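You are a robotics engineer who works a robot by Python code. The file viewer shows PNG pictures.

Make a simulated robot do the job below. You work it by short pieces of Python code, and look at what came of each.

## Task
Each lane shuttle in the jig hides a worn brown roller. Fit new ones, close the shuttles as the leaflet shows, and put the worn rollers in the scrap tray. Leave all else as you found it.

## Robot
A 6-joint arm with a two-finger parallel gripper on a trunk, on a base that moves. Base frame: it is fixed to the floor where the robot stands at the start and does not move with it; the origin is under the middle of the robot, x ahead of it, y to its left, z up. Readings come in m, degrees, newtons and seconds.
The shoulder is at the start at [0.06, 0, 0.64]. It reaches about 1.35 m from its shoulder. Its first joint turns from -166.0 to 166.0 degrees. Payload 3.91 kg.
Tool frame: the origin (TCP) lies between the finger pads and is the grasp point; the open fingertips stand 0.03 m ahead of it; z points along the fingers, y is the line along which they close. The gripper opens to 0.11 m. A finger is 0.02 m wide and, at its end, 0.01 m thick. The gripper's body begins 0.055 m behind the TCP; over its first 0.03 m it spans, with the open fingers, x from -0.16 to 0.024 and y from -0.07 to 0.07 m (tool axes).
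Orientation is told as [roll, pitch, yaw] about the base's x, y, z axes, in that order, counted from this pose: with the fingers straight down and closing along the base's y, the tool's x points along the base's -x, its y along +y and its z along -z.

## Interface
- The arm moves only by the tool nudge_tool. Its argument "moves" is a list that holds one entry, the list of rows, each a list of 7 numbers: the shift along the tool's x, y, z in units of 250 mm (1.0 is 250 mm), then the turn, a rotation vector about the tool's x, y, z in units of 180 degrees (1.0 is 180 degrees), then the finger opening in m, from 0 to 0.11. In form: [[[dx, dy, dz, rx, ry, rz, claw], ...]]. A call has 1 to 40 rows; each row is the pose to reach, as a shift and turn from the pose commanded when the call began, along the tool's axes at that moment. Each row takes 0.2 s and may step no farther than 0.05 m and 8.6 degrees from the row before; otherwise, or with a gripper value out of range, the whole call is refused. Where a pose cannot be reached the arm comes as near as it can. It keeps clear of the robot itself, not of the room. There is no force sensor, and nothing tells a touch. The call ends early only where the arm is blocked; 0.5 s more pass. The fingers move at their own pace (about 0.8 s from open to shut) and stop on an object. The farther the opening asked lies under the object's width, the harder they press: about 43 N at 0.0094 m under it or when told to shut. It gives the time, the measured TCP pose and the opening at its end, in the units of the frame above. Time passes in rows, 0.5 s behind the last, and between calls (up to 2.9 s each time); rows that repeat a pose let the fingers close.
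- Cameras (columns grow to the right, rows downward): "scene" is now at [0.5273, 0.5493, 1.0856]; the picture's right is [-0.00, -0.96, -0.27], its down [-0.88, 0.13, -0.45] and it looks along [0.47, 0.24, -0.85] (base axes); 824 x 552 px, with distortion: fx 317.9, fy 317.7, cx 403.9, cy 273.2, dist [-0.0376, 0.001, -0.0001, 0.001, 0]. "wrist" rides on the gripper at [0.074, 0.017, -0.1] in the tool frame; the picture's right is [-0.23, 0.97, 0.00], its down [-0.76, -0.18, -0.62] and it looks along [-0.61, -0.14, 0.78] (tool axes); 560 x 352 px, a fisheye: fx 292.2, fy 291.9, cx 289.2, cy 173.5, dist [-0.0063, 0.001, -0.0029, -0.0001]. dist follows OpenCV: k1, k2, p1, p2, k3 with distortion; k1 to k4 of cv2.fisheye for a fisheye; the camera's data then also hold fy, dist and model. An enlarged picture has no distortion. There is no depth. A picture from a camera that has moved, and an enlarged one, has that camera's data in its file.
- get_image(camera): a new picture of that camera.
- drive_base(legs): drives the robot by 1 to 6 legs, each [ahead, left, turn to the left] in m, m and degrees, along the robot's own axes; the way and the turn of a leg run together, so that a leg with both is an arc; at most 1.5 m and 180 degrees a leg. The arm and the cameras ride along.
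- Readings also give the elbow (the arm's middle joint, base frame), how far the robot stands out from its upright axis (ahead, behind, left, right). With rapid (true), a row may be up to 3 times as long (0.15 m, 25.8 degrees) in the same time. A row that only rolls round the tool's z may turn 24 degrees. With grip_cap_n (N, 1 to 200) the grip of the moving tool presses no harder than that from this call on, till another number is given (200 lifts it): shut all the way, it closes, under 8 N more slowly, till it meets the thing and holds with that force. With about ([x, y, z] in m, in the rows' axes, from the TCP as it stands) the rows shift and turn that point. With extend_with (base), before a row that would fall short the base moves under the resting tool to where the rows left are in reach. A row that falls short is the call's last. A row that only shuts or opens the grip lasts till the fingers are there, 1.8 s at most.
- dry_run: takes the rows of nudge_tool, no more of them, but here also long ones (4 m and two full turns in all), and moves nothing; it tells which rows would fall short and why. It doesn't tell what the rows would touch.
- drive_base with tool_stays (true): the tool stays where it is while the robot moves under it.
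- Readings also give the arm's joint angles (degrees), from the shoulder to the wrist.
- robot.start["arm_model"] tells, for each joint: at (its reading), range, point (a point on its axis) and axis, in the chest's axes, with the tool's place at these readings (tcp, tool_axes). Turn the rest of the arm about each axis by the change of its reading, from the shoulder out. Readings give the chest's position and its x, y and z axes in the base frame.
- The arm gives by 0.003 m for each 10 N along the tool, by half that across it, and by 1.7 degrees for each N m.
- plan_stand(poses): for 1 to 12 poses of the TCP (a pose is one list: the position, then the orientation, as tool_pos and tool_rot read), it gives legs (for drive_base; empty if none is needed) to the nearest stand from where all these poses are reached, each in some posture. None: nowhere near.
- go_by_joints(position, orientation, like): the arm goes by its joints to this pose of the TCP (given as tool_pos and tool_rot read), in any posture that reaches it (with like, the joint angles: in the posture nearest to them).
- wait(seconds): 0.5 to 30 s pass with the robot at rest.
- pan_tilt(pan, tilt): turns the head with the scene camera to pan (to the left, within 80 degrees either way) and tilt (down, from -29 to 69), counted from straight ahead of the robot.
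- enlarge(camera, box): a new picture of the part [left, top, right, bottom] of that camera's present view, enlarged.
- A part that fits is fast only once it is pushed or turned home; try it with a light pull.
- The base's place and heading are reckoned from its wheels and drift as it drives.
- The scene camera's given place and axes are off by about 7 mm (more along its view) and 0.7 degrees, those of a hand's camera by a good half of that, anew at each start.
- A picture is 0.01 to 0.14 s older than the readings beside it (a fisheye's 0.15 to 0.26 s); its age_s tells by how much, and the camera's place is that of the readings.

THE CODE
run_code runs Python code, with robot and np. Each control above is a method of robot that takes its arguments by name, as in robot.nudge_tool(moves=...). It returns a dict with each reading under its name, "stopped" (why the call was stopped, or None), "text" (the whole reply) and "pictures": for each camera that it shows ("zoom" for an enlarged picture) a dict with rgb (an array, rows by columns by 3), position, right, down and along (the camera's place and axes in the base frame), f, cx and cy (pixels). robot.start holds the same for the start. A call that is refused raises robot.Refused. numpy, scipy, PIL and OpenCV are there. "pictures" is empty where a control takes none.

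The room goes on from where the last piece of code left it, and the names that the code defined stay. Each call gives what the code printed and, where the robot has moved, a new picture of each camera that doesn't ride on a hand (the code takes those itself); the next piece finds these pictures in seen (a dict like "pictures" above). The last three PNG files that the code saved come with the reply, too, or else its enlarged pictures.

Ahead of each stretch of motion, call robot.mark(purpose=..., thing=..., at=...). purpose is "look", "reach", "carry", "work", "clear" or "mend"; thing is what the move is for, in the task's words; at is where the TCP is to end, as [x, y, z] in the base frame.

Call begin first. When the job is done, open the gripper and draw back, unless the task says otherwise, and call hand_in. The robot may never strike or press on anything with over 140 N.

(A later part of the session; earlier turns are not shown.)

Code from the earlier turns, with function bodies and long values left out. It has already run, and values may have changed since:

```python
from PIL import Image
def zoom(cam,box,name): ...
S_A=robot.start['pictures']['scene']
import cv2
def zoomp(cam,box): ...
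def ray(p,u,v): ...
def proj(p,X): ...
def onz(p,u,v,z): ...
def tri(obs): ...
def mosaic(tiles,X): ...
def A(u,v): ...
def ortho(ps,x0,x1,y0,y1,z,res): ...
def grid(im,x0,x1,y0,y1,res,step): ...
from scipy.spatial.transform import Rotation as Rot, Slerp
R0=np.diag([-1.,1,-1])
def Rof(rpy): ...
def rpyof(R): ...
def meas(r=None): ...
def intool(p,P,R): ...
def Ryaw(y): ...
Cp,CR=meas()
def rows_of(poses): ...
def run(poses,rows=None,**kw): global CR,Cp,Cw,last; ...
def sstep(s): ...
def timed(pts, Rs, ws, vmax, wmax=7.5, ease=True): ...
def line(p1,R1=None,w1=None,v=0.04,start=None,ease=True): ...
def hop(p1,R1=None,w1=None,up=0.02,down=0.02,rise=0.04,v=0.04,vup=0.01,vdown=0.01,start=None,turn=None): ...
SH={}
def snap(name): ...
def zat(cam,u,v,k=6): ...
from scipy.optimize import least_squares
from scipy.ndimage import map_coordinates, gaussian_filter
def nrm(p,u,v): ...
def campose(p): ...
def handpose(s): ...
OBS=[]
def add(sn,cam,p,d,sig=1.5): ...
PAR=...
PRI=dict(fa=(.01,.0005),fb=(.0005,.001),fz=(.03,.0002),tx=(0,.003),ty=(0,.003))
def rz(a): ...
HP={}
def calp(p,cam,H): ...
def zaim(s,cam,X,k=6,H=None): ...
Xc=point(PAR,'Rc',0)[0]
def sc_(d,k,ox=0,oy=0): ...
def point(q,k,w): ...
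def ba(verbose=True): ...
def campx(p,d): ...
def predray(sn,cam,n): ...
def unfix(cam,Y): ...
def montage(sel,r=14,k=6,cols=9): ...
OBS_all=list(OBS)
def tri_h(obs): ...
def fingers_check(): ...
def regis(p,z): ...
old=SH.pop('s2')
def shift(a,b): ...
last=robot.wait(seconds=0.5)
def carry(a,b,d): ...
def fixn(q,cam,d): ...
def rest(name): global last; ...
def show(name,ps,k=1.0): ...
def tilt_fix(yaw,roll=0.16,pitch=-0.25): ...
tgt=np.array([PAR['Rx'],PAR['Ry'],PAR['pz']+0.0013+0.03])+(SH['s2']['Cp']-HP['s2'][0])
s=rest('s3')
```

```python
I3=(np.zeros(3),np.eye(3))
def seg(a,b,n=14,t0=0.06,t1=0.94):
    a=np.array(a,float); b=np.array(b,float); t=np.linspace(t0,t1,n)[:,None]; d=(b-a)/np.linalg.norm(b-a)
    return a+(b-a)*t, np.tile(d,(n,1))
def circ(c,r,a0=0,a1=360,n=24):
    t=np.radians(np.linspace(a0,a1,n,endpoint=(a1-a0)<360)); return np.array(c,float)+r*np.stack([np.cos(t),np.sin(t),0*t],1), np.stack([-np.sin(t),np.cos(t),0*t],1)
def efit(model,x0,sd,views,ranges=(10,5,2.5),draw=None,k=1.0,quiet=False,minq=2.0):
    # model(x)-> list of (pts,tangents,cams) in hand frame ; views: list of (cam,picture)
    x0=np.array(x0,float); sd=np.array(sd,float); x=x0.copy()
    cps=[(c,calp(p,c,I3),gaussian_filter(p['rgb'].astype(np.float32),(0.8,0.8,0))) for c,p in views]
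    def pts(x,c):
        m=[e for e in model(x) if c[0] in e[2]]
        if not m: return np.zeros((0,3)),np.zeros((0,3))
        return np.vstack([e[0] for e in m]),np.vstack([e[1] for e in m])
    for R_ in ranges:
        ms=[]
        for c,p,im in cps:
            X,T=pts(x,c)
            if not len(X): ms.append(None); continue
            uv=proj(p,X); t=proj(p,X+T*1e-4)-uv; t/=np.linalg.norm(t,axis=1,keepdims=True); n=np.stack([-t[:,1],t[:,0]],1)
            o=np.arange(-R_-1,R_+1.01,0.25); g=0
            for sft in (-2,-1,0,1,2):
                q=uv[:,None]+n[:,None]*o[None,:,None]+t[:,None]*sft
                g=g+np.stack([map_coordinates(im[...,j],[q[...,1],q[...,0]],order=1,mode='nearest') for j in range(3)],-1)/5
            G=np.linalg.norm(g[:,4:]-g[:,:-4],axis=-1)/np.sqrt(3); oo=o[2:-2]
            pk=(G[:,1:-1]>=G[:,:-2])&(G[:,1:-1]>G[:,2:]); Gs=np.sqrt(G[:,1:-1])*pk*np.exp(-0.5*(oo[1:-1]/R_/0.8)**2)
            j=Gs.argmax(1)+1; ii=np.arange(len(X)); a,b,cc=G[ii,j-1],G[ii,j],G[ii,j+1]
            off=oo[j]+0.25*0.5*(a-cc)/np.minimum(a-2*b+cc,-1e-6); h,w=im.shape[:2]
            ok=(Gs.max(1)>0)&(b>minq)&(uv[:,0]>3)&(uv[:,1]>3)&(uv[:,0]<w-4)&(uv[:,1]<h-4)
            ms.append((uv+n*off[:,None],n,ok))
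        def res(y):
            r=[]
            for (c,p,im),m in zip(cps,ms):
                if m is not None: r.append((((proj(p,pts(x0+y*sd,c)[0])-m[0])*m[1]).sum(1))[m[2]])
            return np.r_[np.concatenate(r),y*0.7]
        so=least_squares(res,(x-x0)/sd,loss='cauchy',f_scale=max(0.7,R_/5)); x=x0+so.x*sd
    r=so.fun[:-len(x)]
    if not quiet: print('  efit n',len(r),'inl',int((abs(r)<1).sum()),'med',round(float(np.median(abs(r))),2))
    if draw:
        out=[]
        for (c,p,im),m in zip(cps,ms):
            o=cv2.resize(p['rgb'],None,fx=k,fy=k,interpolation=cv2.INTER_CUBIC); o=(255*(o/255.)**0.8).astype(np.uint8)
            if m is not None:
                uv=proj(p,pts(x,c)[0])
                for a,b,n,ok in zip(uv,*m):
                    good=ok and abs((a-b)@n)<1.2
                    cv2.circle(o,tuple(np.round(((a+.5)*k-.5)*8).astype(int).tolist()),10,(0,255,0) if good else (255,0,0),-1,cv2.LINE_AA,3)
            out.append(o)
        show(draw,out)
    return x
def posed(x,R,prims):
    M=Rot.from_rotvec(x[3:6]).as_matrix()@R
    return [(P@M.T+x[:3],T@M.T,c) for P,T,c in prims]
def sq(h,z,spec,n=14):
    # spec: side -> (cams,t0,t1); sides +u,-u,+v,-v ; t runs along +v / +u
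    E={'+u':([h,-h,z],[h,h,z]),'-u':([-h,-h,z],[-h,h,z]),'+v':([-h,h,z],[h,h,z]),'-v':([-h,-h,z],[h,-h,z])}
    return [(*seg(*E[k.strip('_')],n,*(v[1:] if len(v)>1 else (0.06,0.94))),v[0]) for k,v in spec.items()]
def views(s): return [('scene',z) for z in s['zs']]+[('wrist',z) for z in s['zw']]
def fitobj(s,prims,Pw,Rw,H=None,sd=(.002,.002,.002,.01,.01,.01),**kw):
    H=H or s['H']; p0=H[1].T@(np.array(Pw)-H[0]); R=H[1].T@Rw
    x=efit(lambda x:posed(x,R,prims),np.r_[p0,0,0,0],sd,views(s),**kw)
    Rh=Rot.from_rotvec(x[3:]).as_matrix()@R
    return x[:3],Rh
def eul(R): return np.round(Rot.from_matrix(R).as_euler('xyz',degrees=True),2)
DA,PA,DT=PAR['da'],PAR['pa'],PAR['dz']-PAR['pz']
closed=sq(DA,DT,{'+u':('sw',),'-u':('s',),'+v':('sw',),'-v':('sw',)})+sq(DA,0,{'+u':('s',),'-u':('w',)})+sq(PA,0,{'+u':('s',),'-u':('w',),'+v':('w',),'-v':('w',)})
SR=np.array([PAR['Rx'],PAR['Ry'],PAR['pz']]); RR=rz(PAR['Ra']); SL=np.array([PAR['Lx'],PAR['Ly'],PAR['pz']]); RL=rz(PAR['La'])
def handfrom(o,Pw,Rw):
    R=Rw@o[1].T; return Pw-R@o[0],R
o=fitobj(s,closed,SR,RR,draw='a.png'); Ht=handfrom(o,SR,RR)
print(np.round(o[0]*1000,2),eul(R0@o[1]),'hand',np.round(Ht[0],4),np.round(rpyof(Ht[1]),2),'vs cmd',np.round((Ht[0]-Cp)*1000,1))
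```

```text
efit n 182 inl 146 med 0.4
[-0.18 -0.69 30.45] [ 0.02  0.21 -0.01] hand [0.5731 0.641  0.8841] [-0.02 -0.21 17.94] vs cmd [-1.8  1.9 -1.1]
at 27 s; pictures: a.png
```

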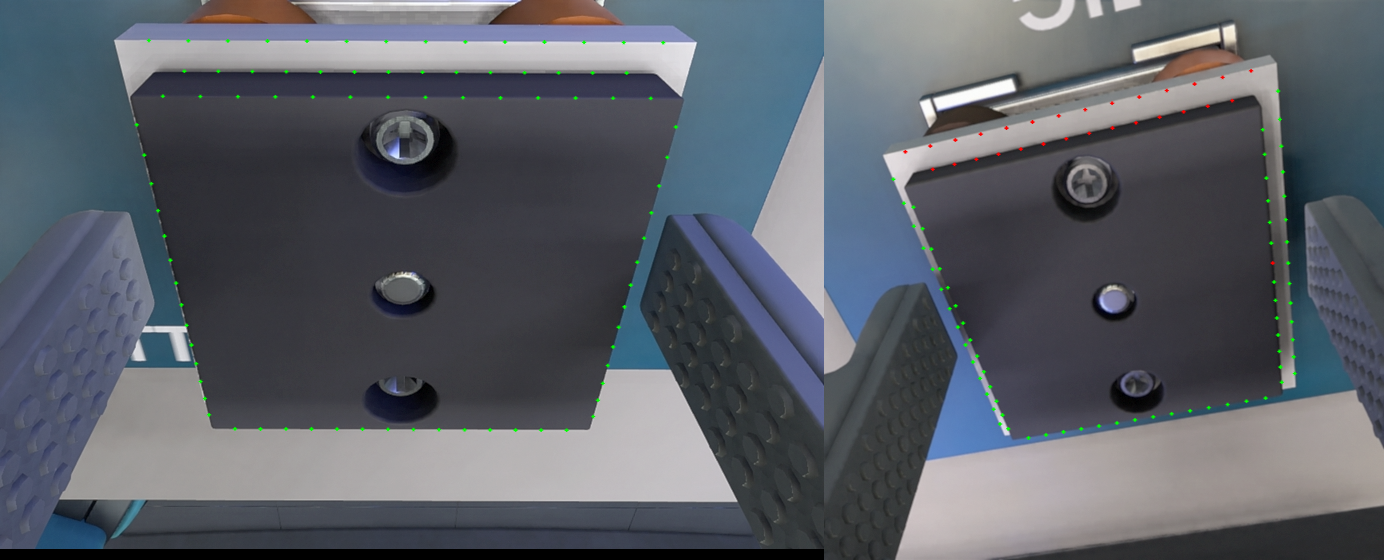

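```python
s=SH['s3']
add('s3','scene',s['zs'][0],sc_({'Rp++':(137,48),'Rp+-':(836,51),'Rd++':(157,116),'Rd+-':(820,118),'Rd-+':(254,514),'Rd--':(708,515),'Rc':(482,346),'Rs+':(486,168)},1.2),1.0)
add('s3','wrist',s['zw'][0],sc_({'Rp--':(1060,186),'Rp-+':(1533,79),'Rd--':(1086,225),'Rd-+':(1514,127),'Rd++':(1537,472),'Rd+-':(1213,526),'Rp++':(1555,464),'Rp+-':(1205,521),'Rc':(1336,360),'Rs-':(1304,219)},1.2,989),1.0)
OBS+= [o for o in OBS_all if o[0]=='s0' and not (o[1]=='wrist' and o[2]=='F+-')]
ba(False); print(PAR['pa'],PAR['pb'],PAR['da'],PAR['fb'])
PRI['pa']=(.036,.00003); PRI['pb']=(.036,.00003)
ba(); fingers_check()
```

```text
rms 0.6202933581669579
0.036105207798380626 0.036196233643193465 0.03190690503222748 0.0009131724272492721
rms 0.6234693751496442
Rx=0.5739(0.0005) Ry=0.6407(0.0005) Ra=17.9050(0.0994) Lx=0.5277(0.0006) Ly=0.7836(0.0006) La=17.8682(0.1714) da=0.0318(0.0001) db=0.0319(0.0001) dz=0.8620(0.0005) pa=0.0360(0.0000) pb=0.0360(0.0000) pz=0.8553(0.0005) cz=0.8612(0.0006) sa=0.0241(0.0001) sz=0.8591(0.0006) fa=0.0095(0.0000) fb=0.0007(0.0001) fz=0.0300(0.0002) tx=-0.0015(0.0024) ty=-0.0002(0.0017) Rdx=0.0000(0.0001) Rdy=-0.0001(0.0001) Rda=-0.0164(0.0738) Ldx=0.0000(0.0001) Ldy=-0.0001(0.0002) Lda=-0.1429(0.1955) scenef=-0.0000(0.0001) scenek=-0.0000(0.0001) sceneasp=-0.0000(0.0001) wristf=-0.0000(0.0001) wristk=0.0000(0.0001) wristasp=-0.0000(0.0001) scenecx=0.0000(0.0001) scenecy=-0.0000(0.0001) wristcx=0.0000(0.0001) wristcy=-0.0000(0.0001)
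scene [3.92 0.79 2.57] [-0.15 -0.15 -0.21] sd [0.17 0.27 0.27] [0.08 0.15 0.07]
wrist [-6.18 -4.02  8.32] [-0.05  0.17 -0.62] sd [0.34 0.29 0.31] [0.08 0.15 0.07]
s0 [0.378  0.5372 1.0288] [-0.02  0.16  0.05] vs cmd [ 0.7  1.5 -0.2] d [-0.   0.  -0.   0.   0.  -0.   0.1  0.3]
s1 [0.574  0.6384 1.0008] [-0.18  0.08 16.97] vs cmd [-1.   1.4  0.8] d [-0.2  0.4 -0.7 -0.2  0.7  0.3 -0.1 -0.1]
s2 [0.5735 0.6407 0.9176] [-0.11  0.31 17.94] vs cmd [-1.   1.7  0.6] d [ 0.7  0.2  0.8  0.9 -0.1 -1.  -0.1 -0.1]
s3 [0.5735 0.6415 0.8859] [-0.12 -0.18 17.96] vs cmd [-1.4  2.4  0.6] d [-0.4 -0.8 -0.  -0.4 -0.8  0.7  0.   0. ]
s0 F++ [ 9.55 56.19 30.08] 0.32
s0 F-- [ -9.51 -55.7   29.93] 0.35
s0 F-+ [  9.66 -55.79  30.02] 0.53
s1 F++ [ 9.61 43.65 30.05] 0.05
s1 F-- [ -9.73 -43.65  29.6 ] 0.24
s1 F-+ [  9.55 -43.96  30.26] 0.05
s2 F++ [ 9.46 38.9  29.86] 0.05
s2 F-- [ -9.65 -39.05  29.7 ] 0.05
s2 F-+ [  9.56 -39.27  30.1 ] 0.05
at 27 s; pictures: none, as the robot has not moved
```

```python
def fixn(q,cam,d): return d[...,:2]/d[...,2:3]
DA,PA,DT=0.0319,0.036,PAR['dz']-PAR['pz']
closed=sq(DA,DT,{'+u':('sw',),'-u':('s',),'+v':('sw',),'-v':('sw',)})+sq(DA,0,{'+u':('s',),'-u':('w',)})+sq(PA,0,{'+u':('s',),'-u':('w',),'+v':('w',),'-v':('w',)})
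SR=np.array([PAR['Rx'],PAR['Ry'],PAR['pz']]); RR=rz(PAR['Ra']); SL=np.array([PAR['Lx'],PAR['Ly'],PAR['pz']]); RL=rz(PAR['La'])
for k in ('s1','s2','s3'): SH[k]['H']=HP[k][:2]
def C(sn,cam,i=None):
    s=SH[sn]; return calp(s[cam] if i is None else s['zs' if cam=='scene' else 'zw'][i],cam,s['H'])
def uvz(X): return np.round(RR.T@(np.array(X)-[SR[0],SR[1],0]),4)
def xyz(u,v,z): return RR@np.array([u,v,z])+[SR[0],SR[1],0]
w1=C('s1','wrist'); c1=C('s1','scene'); c2=C('s2','scene'); c3=C('s3','scene')
print('jigFR',*[(uvz(X),e) for X,e in [tri([(c1,532,114),(c2,633,115),(c3,716,120),(w1,237,125.5)])]])
print('jigNR',*[(uvz(X),e) for X,e in [tri([(c1,506,302),(c2,556,390),(w1,196.5,11)])]])
print('jigFL',*[(uvz(X),e) for X,e in [tri([(c1,27,130),(w1,503,80)])]])
print('stand',*[(uvz(X),e) for X,e in [tri([(c1,728,343),(w1,39,45)])]])
print('L',uvz(SL))
# old views: refit by the jig corners
for k,uv in {'r1a':(342,181),'r1b':(315,185.5),'r2a':(261,195),'r2b':(237,199),'roller1':(312.5,232),'trayNL':(374,153),'trayNR':(70,209),'tip':(495.5,111),'standFL':(106,170)}.items():
    print(k,uvz(onz(w1,*uv,0.83 if k[0]=='r' and k[1]!='o' else 0.835 if k[0] in 'rt' else .824)))
b=(0.45,1.1,0.2,1.2)
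Image.fromarray(grid(ortho([w1],*b,0.83,0.001),*b,0.001,0.1)).save('a.png')
```

```text
jigFR (array([ 0.0616, -0.0756,  0.8286]), [array([0.4, 0.5]), array([-0.7,  0.9]), array([-3.3,  0.3]), array([-0.2,  0.8])])
jigNR (array([-0.0629, -0.0755,  0.8288]), [array([-0.6,  0.4]), array([-1.6, -0.5]), array([-1. ,  0.8])])
jigFL (array([0.0616, 0.2292, 0.8265]), [array([0.7, 0.2]), array([0.2, 0.2])])
stand (array([-0.1162, -0.2847,  0.8161]), [array([1.3, 0.2]), array([ 0.5, -0.5])])
L [-1.000e-04  1.502e-01  8.553e-01]
r1a [0.1596 0.0213 0.83  ]
r1b [ 0.1589 -0.0113  0.83  ]
r2a [ 0.1589 -0.0783  0.83  ]
r2b [ 0.1587 -0.1099  0.83  ]
roller1 [ 0.2366 -0.0288  0.835 ]
trayNL [0.1238 0.0611 0.835 ]
trayNR [ 0.1198 -0.3977  0.835 ]
tip [0.0958 0.2159 0.835 ]
standFL [ 0.0759 -0.2769  0.824 ]
at 27 s; pictures: a.png
```

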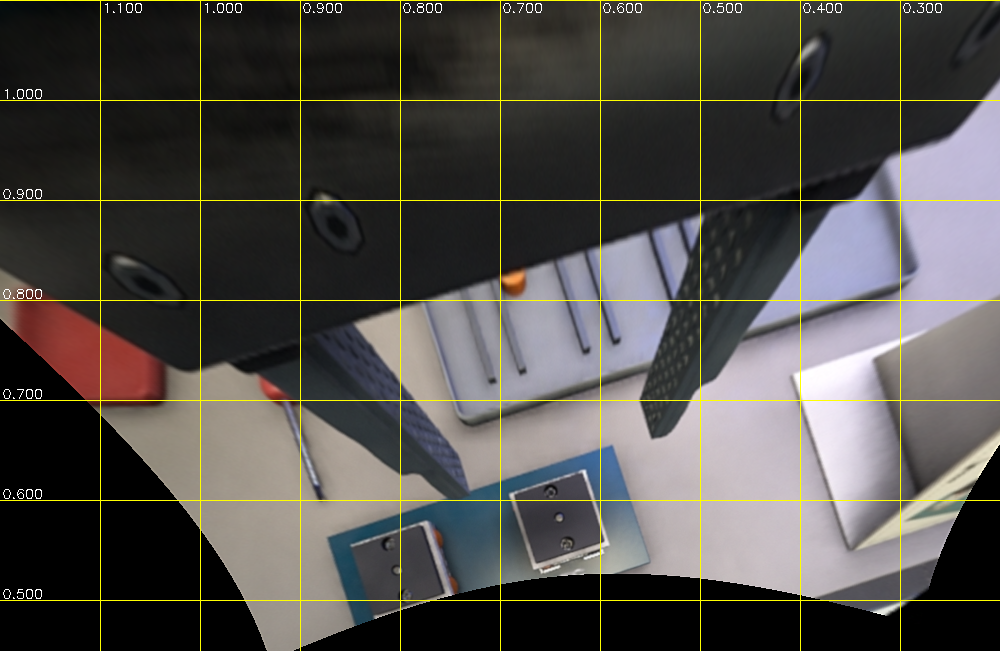

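```python
p=Cp+RR@np.array([0,-0.0007,0.0003])
robot.mark(purpose="work",thing="right shuttle's pad",at=(p+[0,0,0.012]).tolist())
run([(p,CR,0.070),(p,CR,0.058),(p,CR,0.058),(p,CR,0.058),(p,CR,0.058)]+line(p+[0,0,0.012],w1=0.058,v=0.004,start=(p,CR,0.058)))
G_padR=(p.copy(),CR.copy())
s=rest('s4')
s['zs']=[zaim(s,'scene',Xc+[0,0,0.006],1.7)]; s['zw']=[zaim(s,'wrist',Xc+[0,0,0.006],2.6)]
show('a.png',s['zs']+s['zw'],1.2)
```

```text
t 30.1 stop None pos [0.5735, 0.6386, 0.8983] rot [0.0, -0.3, 17.8] w 0.063 err mm [-1.6  0.2  0.7] deg [-0.14 -0.1  -0.35] J [14.7, -6.9, 0.0, 115.3, 0.1, 71.3, -32.6]
s4 hand [0.5735 0.6394 0.899 ] [ 0.   -0.05 17.97] vs cmd [-1.6  1.   1.4] read [0.5732, 0.639, 0.8984] w 0.063
at 31 s; pictures: scene, a.png
```

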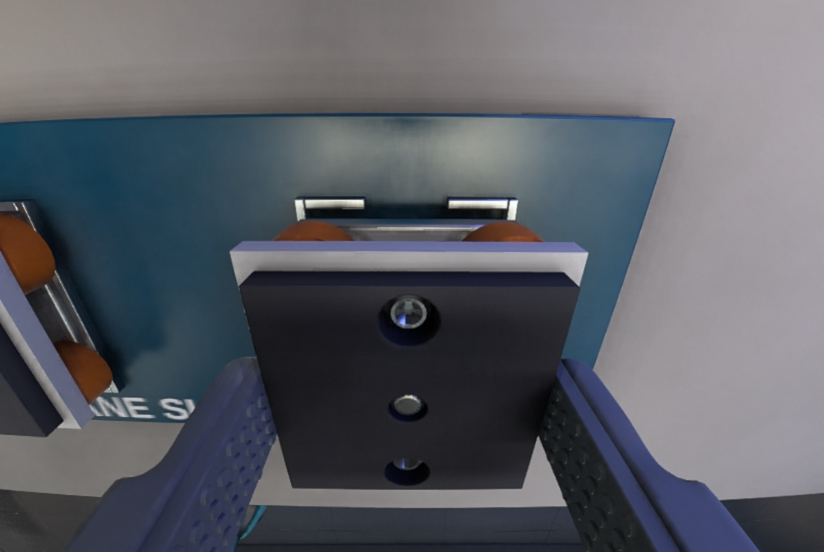

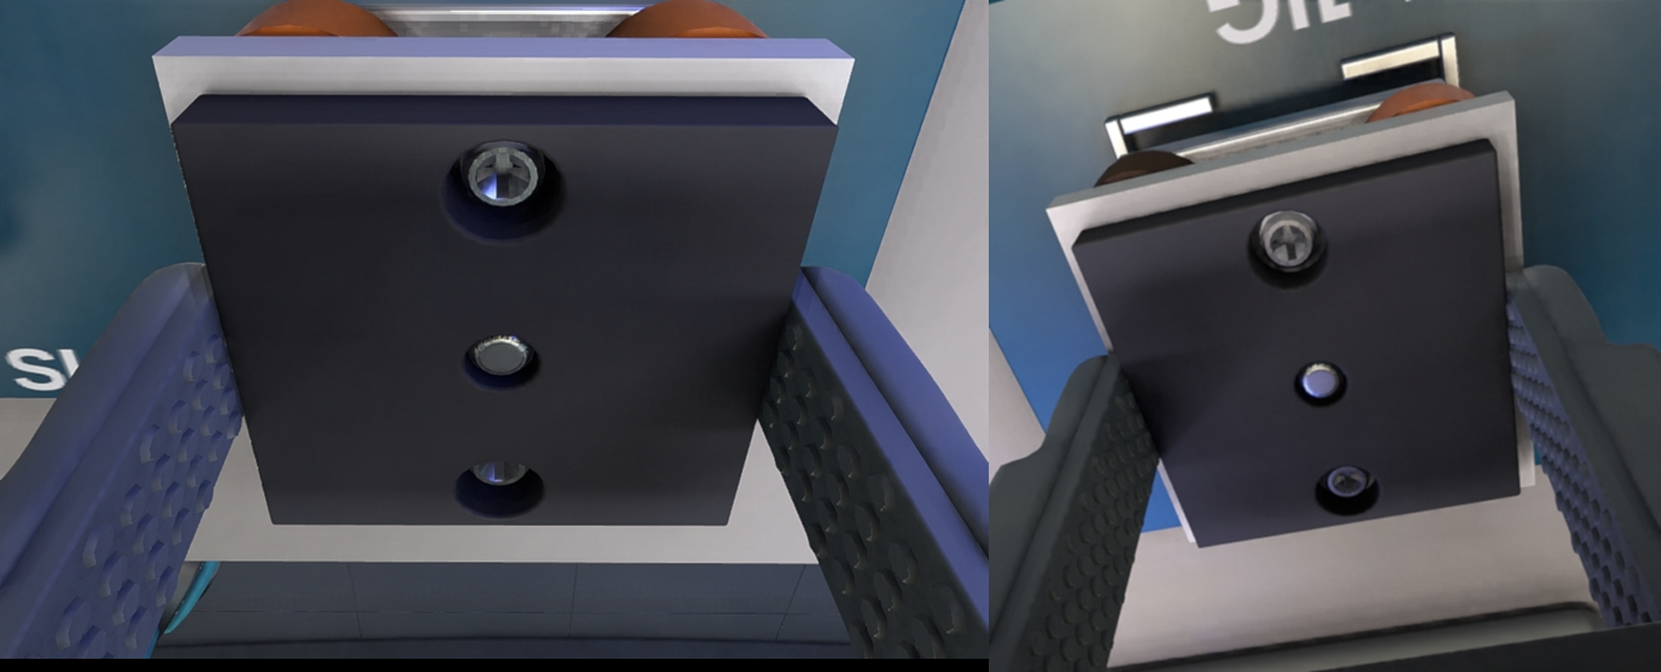

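```python
def pnp(obs,H0,sd=(.002,.002,.002,.003,.003,.003)):
    def res(y):
        H=(H0[0]+y[:3]*sd[:3],Rot.from_rotvec(y[3:]*sd[3:]).as_matrix()@H0[1])
        return np.r_[np.concatenate([proj(calp(p,c,H),X)-uv for c,p,X,uv in obs])/0.7,y]
    sd=np.array(sd); so=least_squares(res,np.zeros(6)); y=so.x; print('pnp rms',np.sqrt((so.fun[:-6]**2).mean())*.7)
    return H0[0]+y[:3]*sd[:3],Rot.from_rotvec(y[3:]*sd[3:]).as_matrix()@H0[1]
k12=lambda u,v,ox=0:((u-ox+.5)/1.2-.5,(v+.5)/1.2-.5)
nw={'s1':[(95,122),(191,97),(302,63),(401,38)],'s2':[(92,113),(185,90),(298,61),(396,39)],'s3':[k12(1104,118,989),k12(1220,88,989),k12(1358,54,989),k12(1481,27,989)]}
fs={'s2':[(313,183),(372,182.5),(442,183),(501,183)],'s3':[(284,207),(364,207),(457,208),(538,209)]}
for i in range(4):
    X,e=tri([(C(k,'wrist',0),*nw[k][i]) for k in nw]); print(uvz(X),e)
    X,e=tri([(C(k,'scene'),*fs[k][i]) for k in fs]+[(C('s1','scene',0),*[(217,37),(346,35),(492,33),(619,32)][i])]); print(uvz(X),e)
zb=0.831
ob=[('wrist',SH['s4']['zw'][0],onz(C('s3','wrist',0),*a,zb),np.array(k12(*b,989))) for a,b in zip(nw['s3'],[(1106,121),(1213,94),(1341,63),(1453,33)])]
ob+=[('scene',SH['s4']['scene'],onz(C('s3','scene'),*a,zb),np.array(b)) for a,b in zip(fs['s3']+[(716,120)],[(295,198),(364,197),(447,197),(518,198),(674,119)])]
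H4=pnp(ob,SH['s4']['H']); print(np.round(H4[0],4),rpyof(H4[1]),'vs cmd',np.round((H4[0]-Cp)*1000,1))
o=fitobj(s,closed,SR+[0,0,.012],RR,H=H4,draw='a.png'); print(np.round(o[0]*1000,2),eul(R0@o[1]), uvz(H4[0]+H4[1]@o[0]), eul(H4[1]@o[1]))
```

```text
[-0.0395 -0.0327  0.833 ] [array([0.4, 0.2]), array([-0.3,  0.2]), array([-0.1, -0.4])]
[0.0397 0.0324 0.8338] [array([-0.3, -0.8]), array([0.2, 0.6]), array([0.2, 0.6])]
[-0.0389 -0.0122  0.8297] [array([-0.8, -0.3]), array([ 0.7, -0.1]), array([0.1, 0.4])]
[0.0399 0.0117 0.8345] [array([ 0.5, -0.5]), array([0.3, 0.6]), array([-1.5,  0.1])]
[-0.0397  0.0122  0.8328] [array([ 0.9, -0. ]), array([-0.9, -0.1]), array([0.1, 0.1])]
[ 0.0396 -0.012   0.8336] [array([-0.2, -0.5]), array([0.6, 0. ]), array([-0.5,  1.1])]
[-0.0392  0.0325  0.8327] [array([0.2, 0.1]), array([-0.5, -0.2]), array([0.3, 0.1])]
[ 0.0397 -0.0325  0.8341] [array([0.5, 0. ]), array([-0.3, -0.1]), array([-0.5,  0.1])]
pnp rms 0.8030601342633812
[0.5741 0.6403 0.8985] [ 0.03382578 -0.03371172 17.8017356 ] vs cmd [-1.   1.8  0.9]
  efit n 174 inl 153 med 0.34
[-0.36 -0.15 30.37] [ 0.1   0.13 -0.03] [ 4.000e-04 -6.000e-04  8.681e-01] [ 0.14  0.09 17.77]
at 31 s; pictures: a.png
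```

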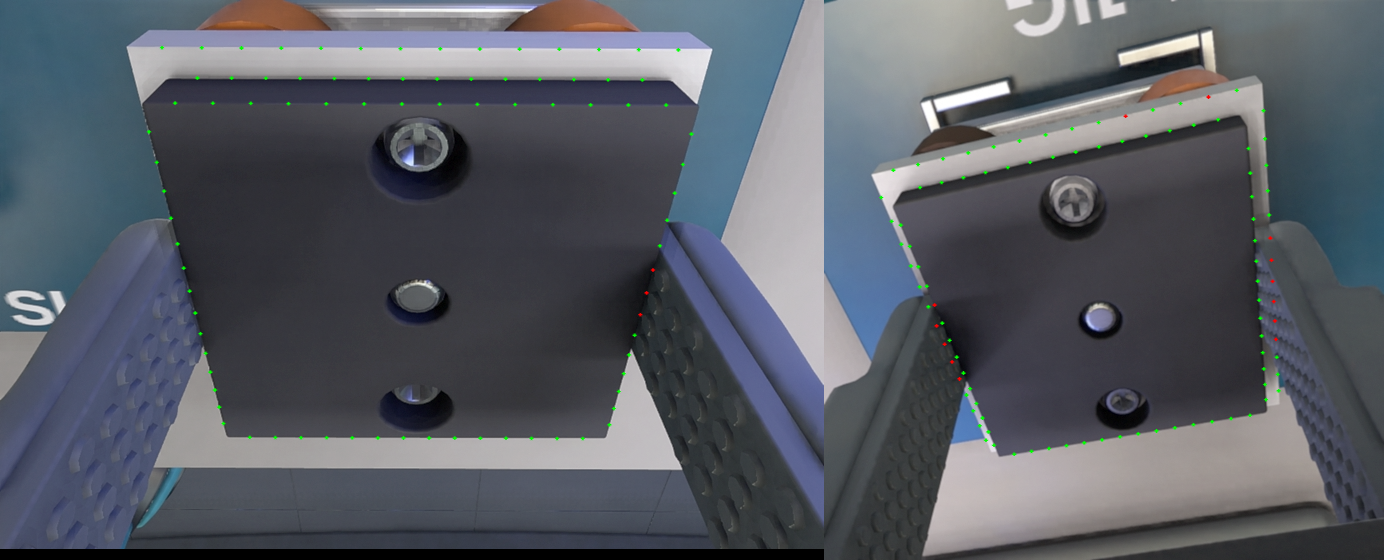

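```python
p=G_padR[0]+RR@np.array([-0.0002,0.0003,-0.0003])
robot.mark(purpose="mend",thing="right shuttle",at=p.tolist())
run(line(p,v=0.004)+[(p,CR,0.058)])
s=rest('s5')
s['zs']=[zaim(s,'scene',Xc,1.7)]; s['zw']=[zaim(s,'wrist',Xc,2.6)]
BZ=0.8334
nest=[(*seg([su*0.0396,sv*0.0325,BZ-SR[2]],[su*0.0396,sv*0.012,BZ-SR[2]],6,0.1,0.9),c) for su,c in ((1,'s'),(-1,'w')) for sv in (1,-1)]
o=fitobj(s,closed,SR,RR); print(np.round(o[0]*1000,2),eul(R0@o[1]))
H=handfrom(o,SR,RR); print('hand if seated',np.round(H[0],4),np.round((H[0]-Cp)*1000,1))
c5=calp(s['scene'],'scene',H); w5=calp(s['zw'][0],'wrist',H)
print([np.round(proj(c5,xyz(.0396,v,BZ)),1) for v in (.0325,.012,-.012,-.0325)],[np.round(proj(w5,xyz(-.0396,v,BZ)),1) for v in (-.0325,-.012,.012,.0325)])
show('a.png',[zaim(s,'scene',xyz(.036,0,.84),2.4),s['zw'][0]])
```

```text
t 32.5 stop None pos [0.5725, 0.6405, 0.8854] rot [0.0, -0.3, 17.8] w 0.063 err mm [-2.3  1.9  0.1] deg [-0.14 -0.1  -0.35] J [14.7, -6.7, 0.0, 116.4, 0.1, 70.0, -32.6]
s5 hand [0.5735 0.6412 0.8863] [-0.   -0.14 17.99] vs cmd [-1.4  2.5  1. ] read [0.5725, 0.6405, 0.8855] w 0.063
  efit n 176 inl 148 med 0.37
[-0.37 -0.16 30.36] [ 0.15  0.11 -0.01]
hand if seated [0.5734 0.6408 0.8857] [-1.4  2.1  0.4]
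[array([281.4, 206.6]), array([361. , 206.5]), array([455. , 206.9]), array([534.6, 207.5])] [array([93.3, 98.7]), array([188.1,  75.6]), array([304.4,  47.2]), array([408.4,  21.9])]
at 33 s; pictures: scene, a.png
```

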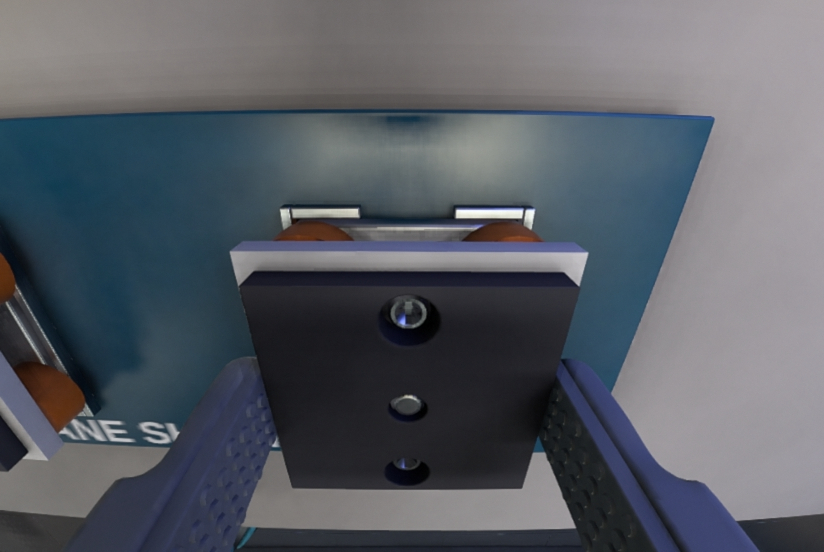

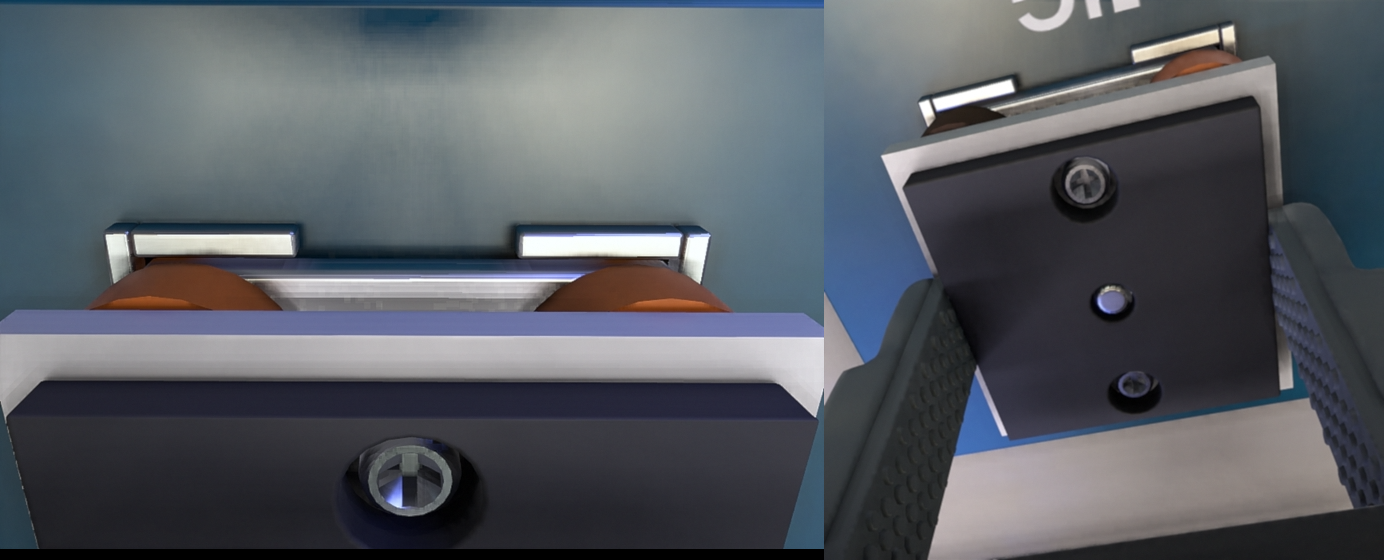

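```python
X,e=tri([(c1,9,54),(C('s1','wrist',1),315,466),(C('s2','wrist',1),289,505)]); print('tip',uvz(X),e)
# re-register the two first head pictures on the jig and other known points
def reg(p,pairs):
    t,M=campose(p)
    def mk(y):
        q=dict(p); q['position']=t+y[:3]; q['right'],q['down'],q['along']=(Rot.from_rotvec(y[3:]).as_matrix()@M).T; return q
    so=least_squares(lambda y:np.r_[np.concatenate([proj(mk(y),X)-uv for X,uv in pairs])/0.5,y[:3]/0.012,y[3:]/0.008],np.zeros(6)); print(np.round(so.x*1000,1),np.sqrt((so.fun[:-6]**2).mean())*.5); return mk(so.x)
h=lambda u,v:np.array([(u+.5)/2-.5,(v+.5)/2-.5])
pz,dz=PAR['pz'],PAR['dz']
SA=reg(S_A,[(xyz(.0618,-.0756,.8285),h(908,559)),(xyz(-.0625,-.0756,.8285),h(1039,849)),(xyz(.0618,.226,.8285),h(338,792)),(xyz(-.0625,.226,.8285),h(319,1094)),
 (xyz(.036,.036,pz),h(665,688)),(xyz(.036,-.036,pz),h(831,622)),(xyz(-.036,.036,pz),h(701,880)),(xyz(-.036,-.036,pz),h(897,808)),(xyz(0,0,.8612),h(764,740)),(xyz(0,.1502,.8612),h(413,874)),(xyz(.036,.1142,pz),h(498,756)),(xyz(-.036,.1862,pz),h(346,1005))])
for k,(a,b) in {'r1a':((675,475),(342,181)),'r1b':((729,452),(315,185.5)),'r2a':((846,400),(261,195)),'r2b':((902,375),(237,199)),'roller1':((720,324),(312.5,232)),'trayNL':((618,548),(373,152)),'trayNR':((1510,165),(70,209)),'tip':((357,716),(495.5,111)),'neck':((361,553),(486,178)),'standFL':((1313,364),(106,170))}.items():
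    X,e=tri([(SA,*h(*a)),(w1,*b)]); print(k,uvz(X),e)
for k,a,z in [('butt',(366,425),.835),('wall1',(150,443),.818),('wall2',(570,230),.818),('wall3',(950,52),.818),('red1',(98,592),.835),('red2',(215,578),.835),('red3',(268,447),.835),('red4',(163,470),.835),('roller2',(1201,40),.833),('barL',(1002,97),.832),('barR',(1180,19),.832),('r3a',(1024,322),.829),('r3b',(1083,298),.829),('r3far',(891,144),.829),('trayFL',(568,260),.835)]:
    print(k,uvz(onz(SA,*h(*a),z)))
```

```text
tip [0.1024 0.2254 0.8222] [array([1.3, 0.7]), array([1.2, 1.5]), array([-0.2, -0.5])]
[  1.7  14.8  -1.9 -11.    1.9   6.3] 0.4709943489286493
r1a [0.1695 0.0216 0.8192] [array([0.1, 0.4]), array([0. , 0.4])]
r1b [ 0.166  -0.012   0.8227] [array([0.2, 0.5]), array([0. , 0.4])]
r2a [ 0.1667 -0.0813  0.8223] [array([0.2, 0.8]), array([0.1, 0.7])]
r2b [ 0.1662 -0.1136  0.823 ] [array([0.3, 1.1]), array([0.1, 0.9])]
roller1 [ 0.248  -0.031   0.8316] [array([0.9, 4.2]), array([-0.2,  3.5])]
trayNL [0.1398 0.0639 0.8146] [array([0.6, 1.8]), array([0.1, 1.7])]
trayNR [ 0.1418 -0.4403  0.813 ] [array([-1. ,  5.5]), array([-0.4,  2.8])]
tip [0.1061 0.2293 0.8177] [array([-0.2, -0.5]), array([-0.1, -0.5])]
neck [0.2181 0.236  0.8174] [array([0.1, 0.2]), array([0. , 0.2])]
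standFL [ 0.0765 -0.2769  0.8244] [array([0.2, 0.7]), array([0.1, 0.5])]
butt [0.3117 0.2232 0.835 ]
wall1 [0.4568 0.4868 0.818 ]
wall2 [0.457  0.0597 0.818 ]
wall3 [ 0.4593 -0.2696  0.818 ]
red1 [0.2768 0.4533 0.835 ]
red2 [0.2356 0.3355 0.835 ]
red3 [0.3405 0.3125 0.835 ]
red4 [0.3776 0.4234 0.835 ]
roller2 [ 0.3206 -0.3812  0.833 ]
barL [ 0.3513 -0.2602  0.832 ]
barR [ 0.353  -0.3881  0.832 ]
r3a [ 0.1629 -0.1807  0.829 ]
r3b [ 0.1622 -0.2128  0.829 ]
r3far [ 0.3587 -0.1828  0.829 ]
trayFL [0.3869 0.0573 0.835 ]
at 33 s; pictures: none, as the robot has not moved
```

```python
OFF=np.array([-0.0012,0.0019,0.0006])   # true minus commanded
def cmdp(X): return np.array(X)-OFF
def Rj(yaw=0): return Rof([0.14,-0.1,18.15+yaw])
robot.mark(purpose="clear",thing="right shuttle",at=(Cp+[0,0,0.03]).tolist())
run([(Cp,CR,0.076)])
tgt=cmdp(xyz(0.268,0.226,0.925))
robot.mark(purpose="reach",thing="screwdriver",at=tgt.tolist())
run(hop(tgt,Rj(),0.06,up=0.02,down=0.0,rise=0.04,vup=0.015,vdown=0.03))
s=rest('d1')
show('a.png',[s['wrist']],2)
```

```text
t 34.2 stop None pos [0.5742, 0.6398, 0.8877] rot [0.0, -0.2, 17.8] w 0.076 err mm [-0.6  1.2  2.4] deg [-0.17 -0.   -0.35] J [14.7, -6.6, 0.0, 116.4, 0.1, 70.0, -32.6]
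t 38.0 stop None pos [0.7607, 0.9385, 0.9246] rot [0.0, 0.0, 17.9] w 0.061 err mm [0.  2.3 0.2] deg [-0.16  0.05 -0.25] J [-14.0, 10.5, 0.0, 92.8, -0.1, 76.4, -3.9]
d1 hand [0.7601 0.9388 0.9252] [-0.08 -0.02 17.93] vs cmd [-0.6  2.6  0.8] read [0.7595, 0.9376, 0.9251] w 0.061
at 39 s; pictures: scene, a.png
```

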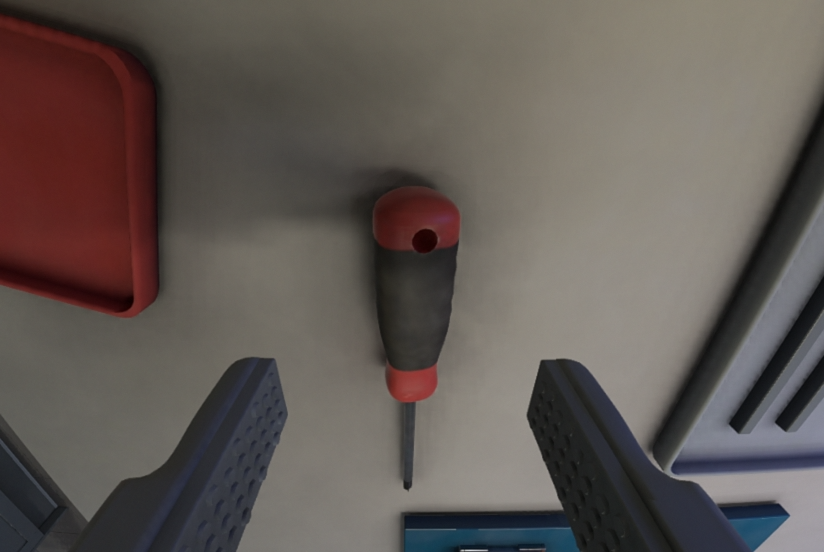

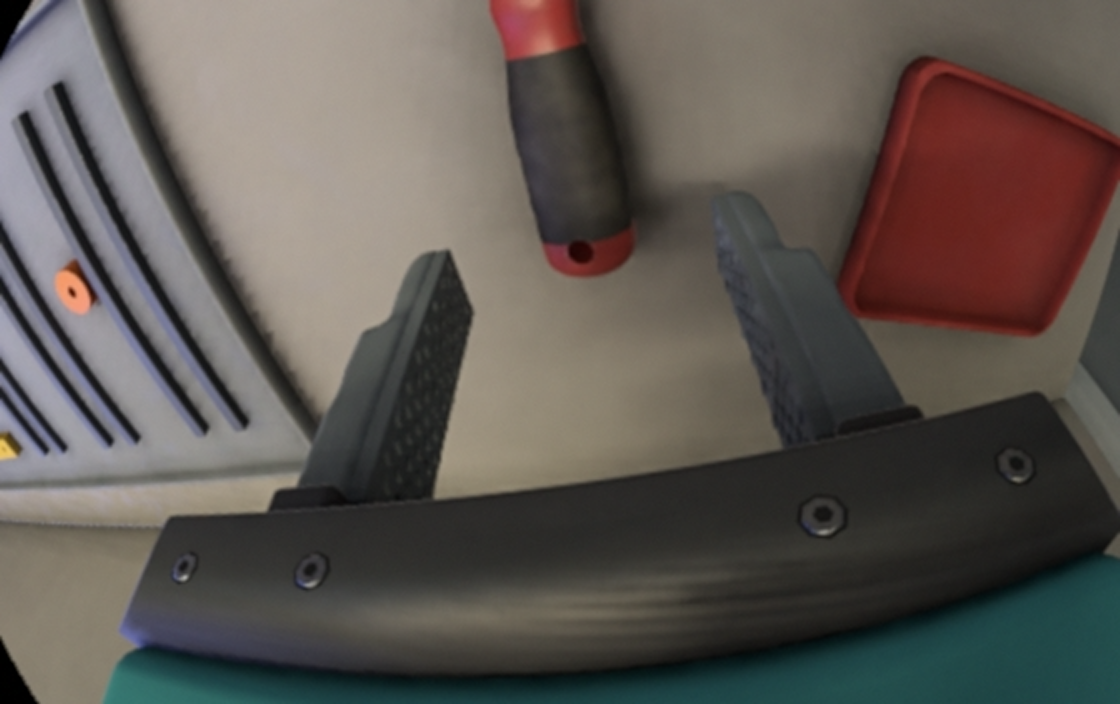

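```python
s=SH['d1']; s['H']=((s['H'][0]+2*(Cp+OFF))/3,s['H'][1])
s['zs']=[zat('scene',412,295,2.2),zat('scene',420,500,6)]; s['zw']=[zat('wrist',285,75,3.5)]
show('a.png',[s['zs'][0],s['zw'][0]],1.2); show('b.png',[s['zs'][1]])
```

```text
at 39 s; pictures: a.png, b.png
```

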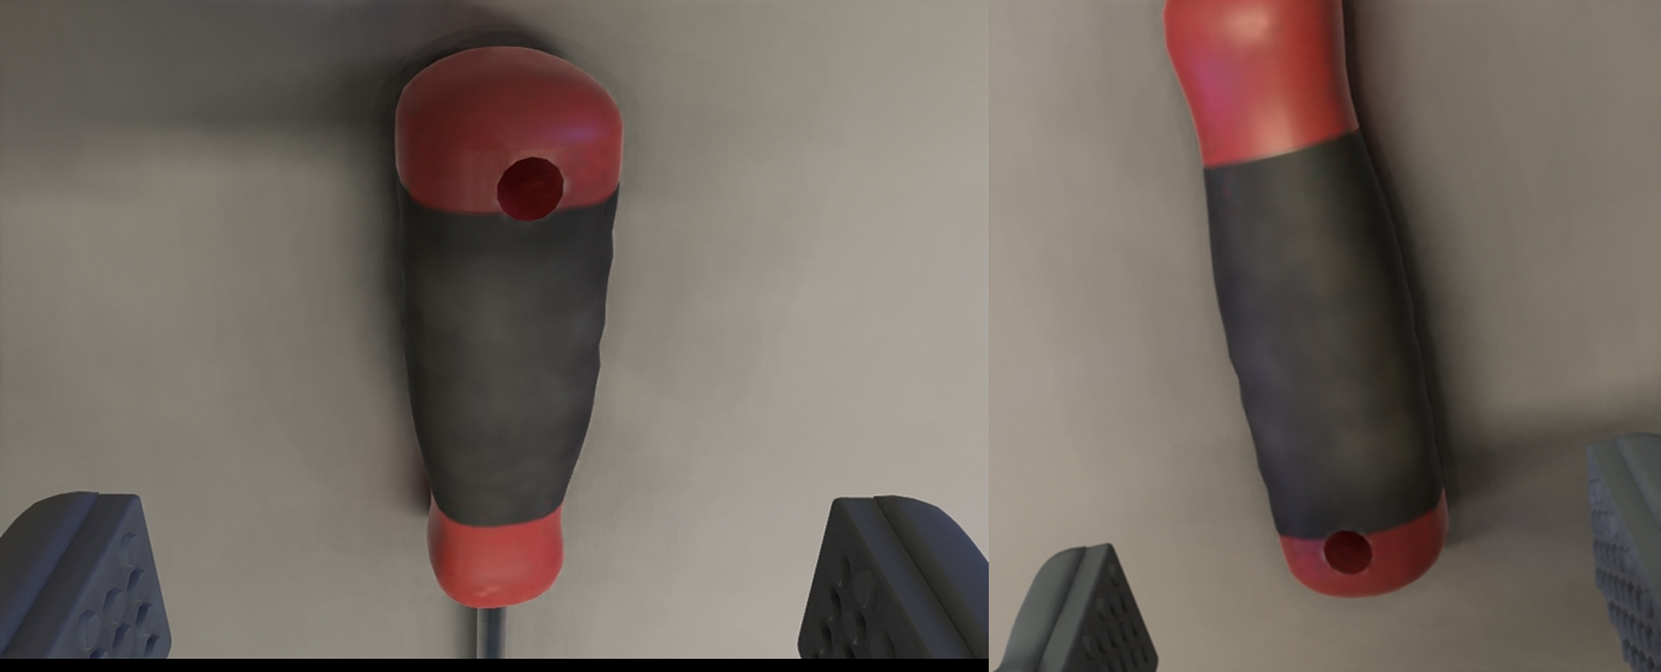

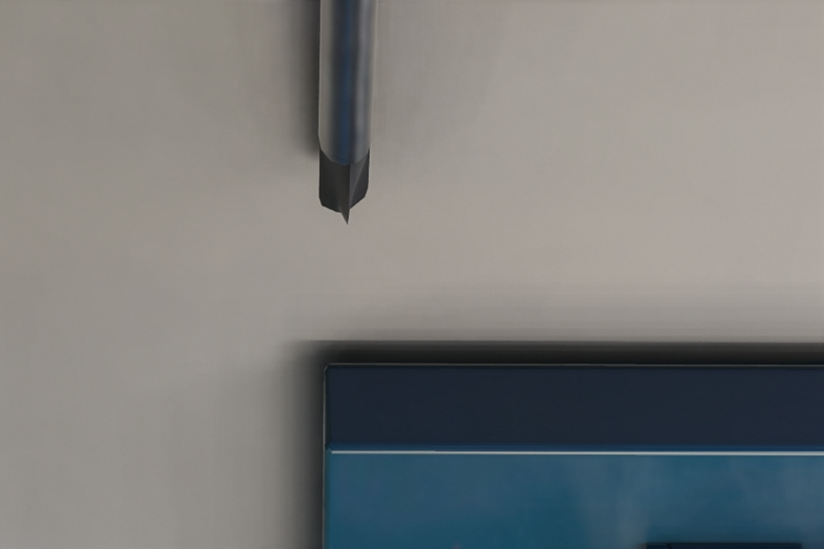

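```python
a_=C('d1','scene',0); b_=C('d1','wrist',0); t_=C('d1','scene',1)
X,e=tri([(a_,*k12(530,189)),(b_,*k12(1347,552,989))]); print('hole',uvz(X),e)
X,e=tri([(a_,*k12(495,527)),(b_,*k12(1280,153,989))]); print('band top',uvz(X),e)
X,e=tri([(t_,346,214),(c1,9,54),(C('s1','wrist',1),315,466),(C('s2','wrist',1),289,505)]); print('tip',uvz(X),e)
def onu(p,u,v,U):
    d=RR.T@ray(p,u,v); o=RR.T@(p['position']-[SR[0],SR[1],0]); return o+d*(U-o[0])/d[0]
print('jig corner',onu(t_,328,452,.0618),onu(t_,326,366,.0618))
zc=0.8305
for l,r_ in [((396,125),(623,130)),((402,240),(612,240)),((405,340),(601,345)),((415,420),(587,420)),((432,500),(561,500)),((429,545),(563,545))]:
    A_,B_=uvz(onz(a_,*k12(*l),zc)),uvz(onz(a_,*k12(*r_),zc)); print('s',(A_+B_)[:2]/2,round(A_[1]-B_[1],4))
for l,r_ in [((1283,545),(1448,515)),((1240,385),(1425,350)),((1215,285),(1400,250)),((1203,168),(1358,130)),((1165,25),(1343,0))]:
    A_,B_=uvz(onz(b_,*k12(*l,989),zc)),uvz(onz(b_,*k12(*r_,989),zc)); print('w',(A_+B_)[:2]/2,round(A_[1]-B_[1],4))
print('butt',uvz(onz(a_,*k12(507,46),zc)),uvz(onz(b_,*k12(1360,598,989),zc+.006)),'front',uvz(onz(a_,*k12(490,608),zc+.006)))
print('shaft',uvz(onz(t_,319,100,.823)),uvz(onz(t_,372,100,.823)))
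d1s=C('d1','scene'); d1w=C('d1','wrist')
for k,(a,b) in {'redNR':((133,312),(463,29)),'redFR':((138,55),(422,153))}.items():
    X,e=tri([(d1s,*a),(d1w,*b)]); print(k,uvz(X),e)
print([uvz(onz(d1w,*b,.832)) for b in [(463,29),(422,153),(519,167)]])
X,e=tri([(d1w,36,146),(SA,*h(720,324))]); print('roller1',uvz(X),e)
```

```text
hole [0.291  0.2198 0.851 ] [array([0.5, 0. ]), array([ 0.4, -0.1])]
band top [0.2267 0.2235 0.8444] [array([-0.4, -0. ]), array([-0.4,  0.1])]
tip [0.1009 0.2231 0.8248] [array([ 2.4, -7.9]), array([1.1, 2.7]), array([0.6, 1.9]), array([0.5, 0.8])]
jig corner [0.0618     0.2253257  0.83192598] [0.0618     0.22557154 0.82243199]
s [0.2934 0.2219] 0.0346
s [0.2747  0.22195] 0.0341
s [0.25535 0.2222 ] 0.0338
s [0.23905 0.2223 ] 0.0312
s [0.2204  0.22285] 0.0247
s [0.209   0.22275] 0.0265
w [0.298  0.2219] -0.034
w [0.2644 0.2227] -0.0344
w [0.2467 0.2224] -0.0324
w [0.22825 0.22245] -0.0257
w [0.2098  0.22325] -0.0269
butt [0.3056 0.2226 0.8305] [0.3099 0.2184 0.8365] front [0.1984 0.2239 0.8365]
shaft [0.1185 0.2267 0.823 ] [0.1185 0.2205 0.823 ]
redNR [0.2473 0.3536 0.8297] [array([3.7, 0.1]), array([1.8, 0.9])]
redFR [0.3505 0.3204 0.8258] [array([-2.7, -1. ]), array([-0.8, -0.5])]
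[array([0.246 , 0.3507, 0.832 ]), array([0.3462, 0.3185, 0.832 ]), array([0.3857, 0.4363, 0.832 ])]
roller1 [ 0.2533 -0.0319  0.8337] [array([ 0. , -0.1]), array([-0. , -0.1])]
at 39 s; pictures: none, as the robot has not moved
```

```python
TZ=0.8192
tgt=cmdp(xyz(0.274,0.222,TZ+0.0028+0.03))
robot.mark(purpose="reach",thing="screwdriver",at=tgt.tolist())
run(line(tgt,Rj(-0.5),0.046,v=0.025))
run([(Cp,CR,0.0)],grip_cap_n=8)
s=rest('d2'); G_drv=(Cp.copy(),CR.copy())
show('a.png',[s['wrist']],2)
```

```text
t 40.0 stop None pos [0.7679, 0.9352, 0.8525] rot [-0.1, -0.2, 17.4] w 0.047 err mm [0.3 0.9 1.1] deg [-0.2  -0.17 -0.25] J [-13.6, 12.6, 0.0, 97.9, -0.1, 69.1, -3.8]
t 41.4 stop None pos [0.768, 0.9353, 0.8524] rot [-0.1, 0.2, 17.6] w 0.0333 err mm [0.4 1.  1. ] deg [-0.32  0.21 -0.05] J [-13.7, 12.7, 0.0, 97.8, -0.3, 69.3, -3.7]
d2 hand [0.7669 0.9351 0.8513] [-0.26  0.16 17.45] vs cmd [-0.8  0.8 -0.1] read [0.768, 0.9353, 0.8524] w 0.0333
at 42 s; pictures: scene, a.png
```

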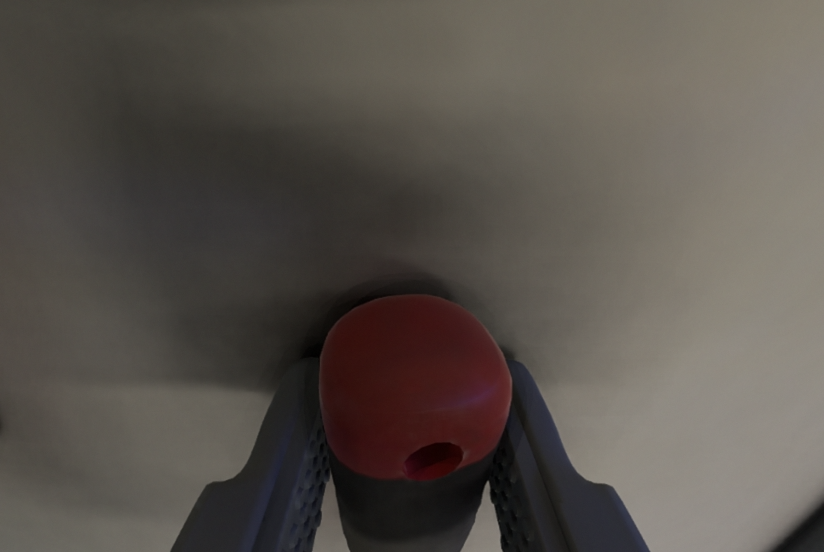

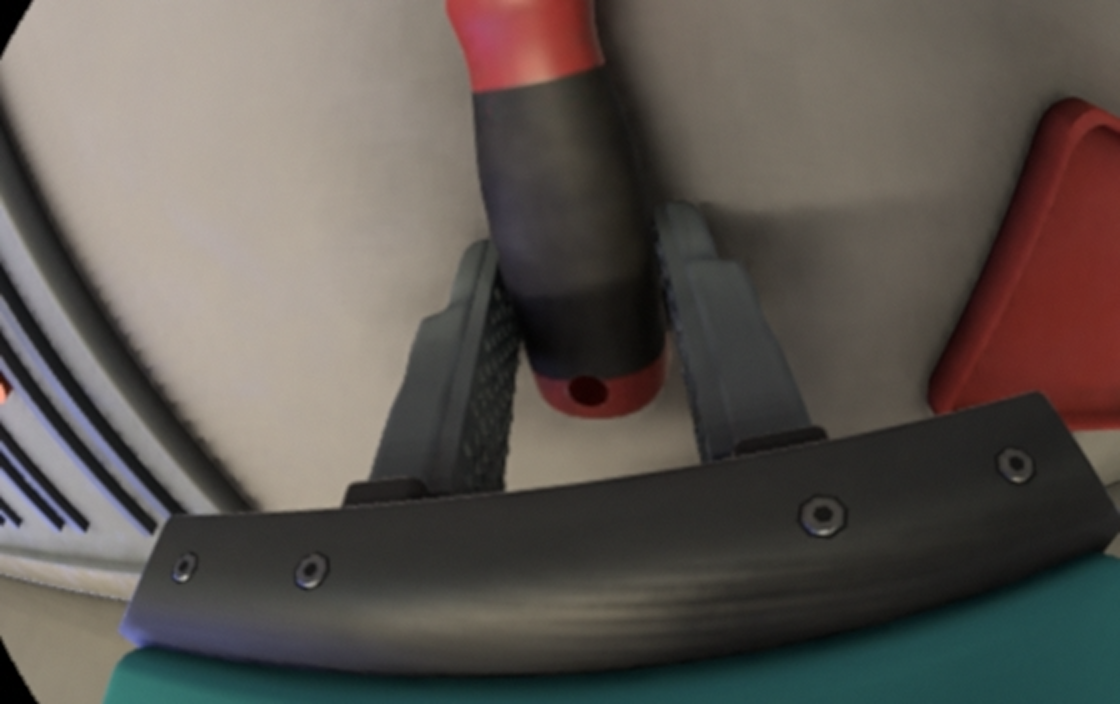

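```python
LD=0.1735; GZ=0.0178
def pvt(tip,al,be,L=None,gz=None,yaw=0):
    L=L or LD; gz=GZ if gz is None else gz
    a,b=np.radians([al,be]); Y=rz(yaw); G=np.array(tip)+L*Y@np.array([np.cos(a),0,np.sin(a)])
    T=G-gz*Y@np.array([np.sin(b),0,-np.cos(b)])
    return cmdp(xyz(*T)), RR@Y@Rot.from_rotvec([0,-b,0]).as_matrix()@RR.T@Rj(0)
t0=np.array([0.1009,0.2235,0.8228]); t1=np.array([0.068,0.195,0.8235])
print(np.round((pvt(t0,3.7,0,yaw=-.5)[0]-Cp)*1000,1))
ps=[]
for x in np.linspace(0,1,60):
    tip=t0+(t1-t0)*sstep(x)+[0,0,0.012*np.sin(np.pi*x**0.6)]
    ps.append(pvt(tip,3.7+50*x,50*x,yaw=-.5*(1-x)))
A1=timed([p for p,_ in ps],[r for _,r in ps],[0]*60,0.02,wmax=5)
TP=np.array([0.0645,0.195,0.8218])
ps=[pvt(t1+(TP-t1)*min(1,x*5),53.7+18*x,50-22*x) for x in np.linspace(0,1,40)]
A2=timed([p for p,_ in ps],[r for _,r in ps],[0]*40,0.009,wmax=3)
d=robot.dry_run(moves=[rows_of(A1+A2)]); print(len(A1),len(A2),d['text'])
```

```text
[ 0.  -0.  -0.2]
13 10 every row is in reach
at 42 s; pictures: scene
```

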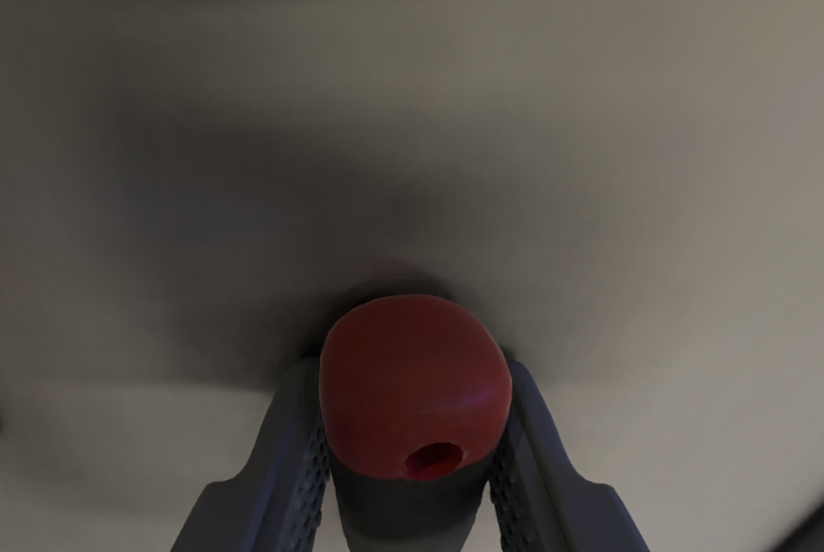

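```python
t1=np.array([0.068,0.205,0.8235]); TP=np.array([0.0645,0.205,0.8218])
ps=[]
for x in np.linspace(0,1,60):
    tip=t0+(t1-t0)*sstep(x)+[0,0,0.012*np.sin(np.pi*x**0.6)]
    ps.append(pvt(tip,3.7+50*x,50*x,yaw=-.5*(1-x)))
A1=timed([p for p,_ in ps],[r for _,r in ps],[0]*60,0.02,wmax=5)
ps=[pvt(t1+(TP-t1)*min(1,x*5),53.7+18*x,50-22*x) for x in np.linspace(0,1,40)]
A2=timed([p for p,_ in ps],[r for _,r in ps],[0]*40,0.009,wmax=3)
robot.mark(purpose="work",thing="screwdriver",at=A2[-1][0].tolist())
run(A1+A2)
s=rest('d3')
show('a.png',[s['wrist']],2)
```

```text
t 47.1 stop None pos [0.618, 0.8678, 1.0037] rot [0.0, -28.0, 18.1] w 0.0318 err mm [ 0.6 -0.1  2.1] deg [-0.04  0.09 -0.09] J [-9.0, -13.9, 0.0, 113.1, 5.2, 53.1, -11.2]
d3 hand [0.6166 0.8703 1.0023] [ -0.08 -27.91  18.13] vs cmd [-0.7  2.5  0.6] read [0.6181, 0.8678, 1.0036] w 0.0317
at 48 s; pictures: scene, a.png
```

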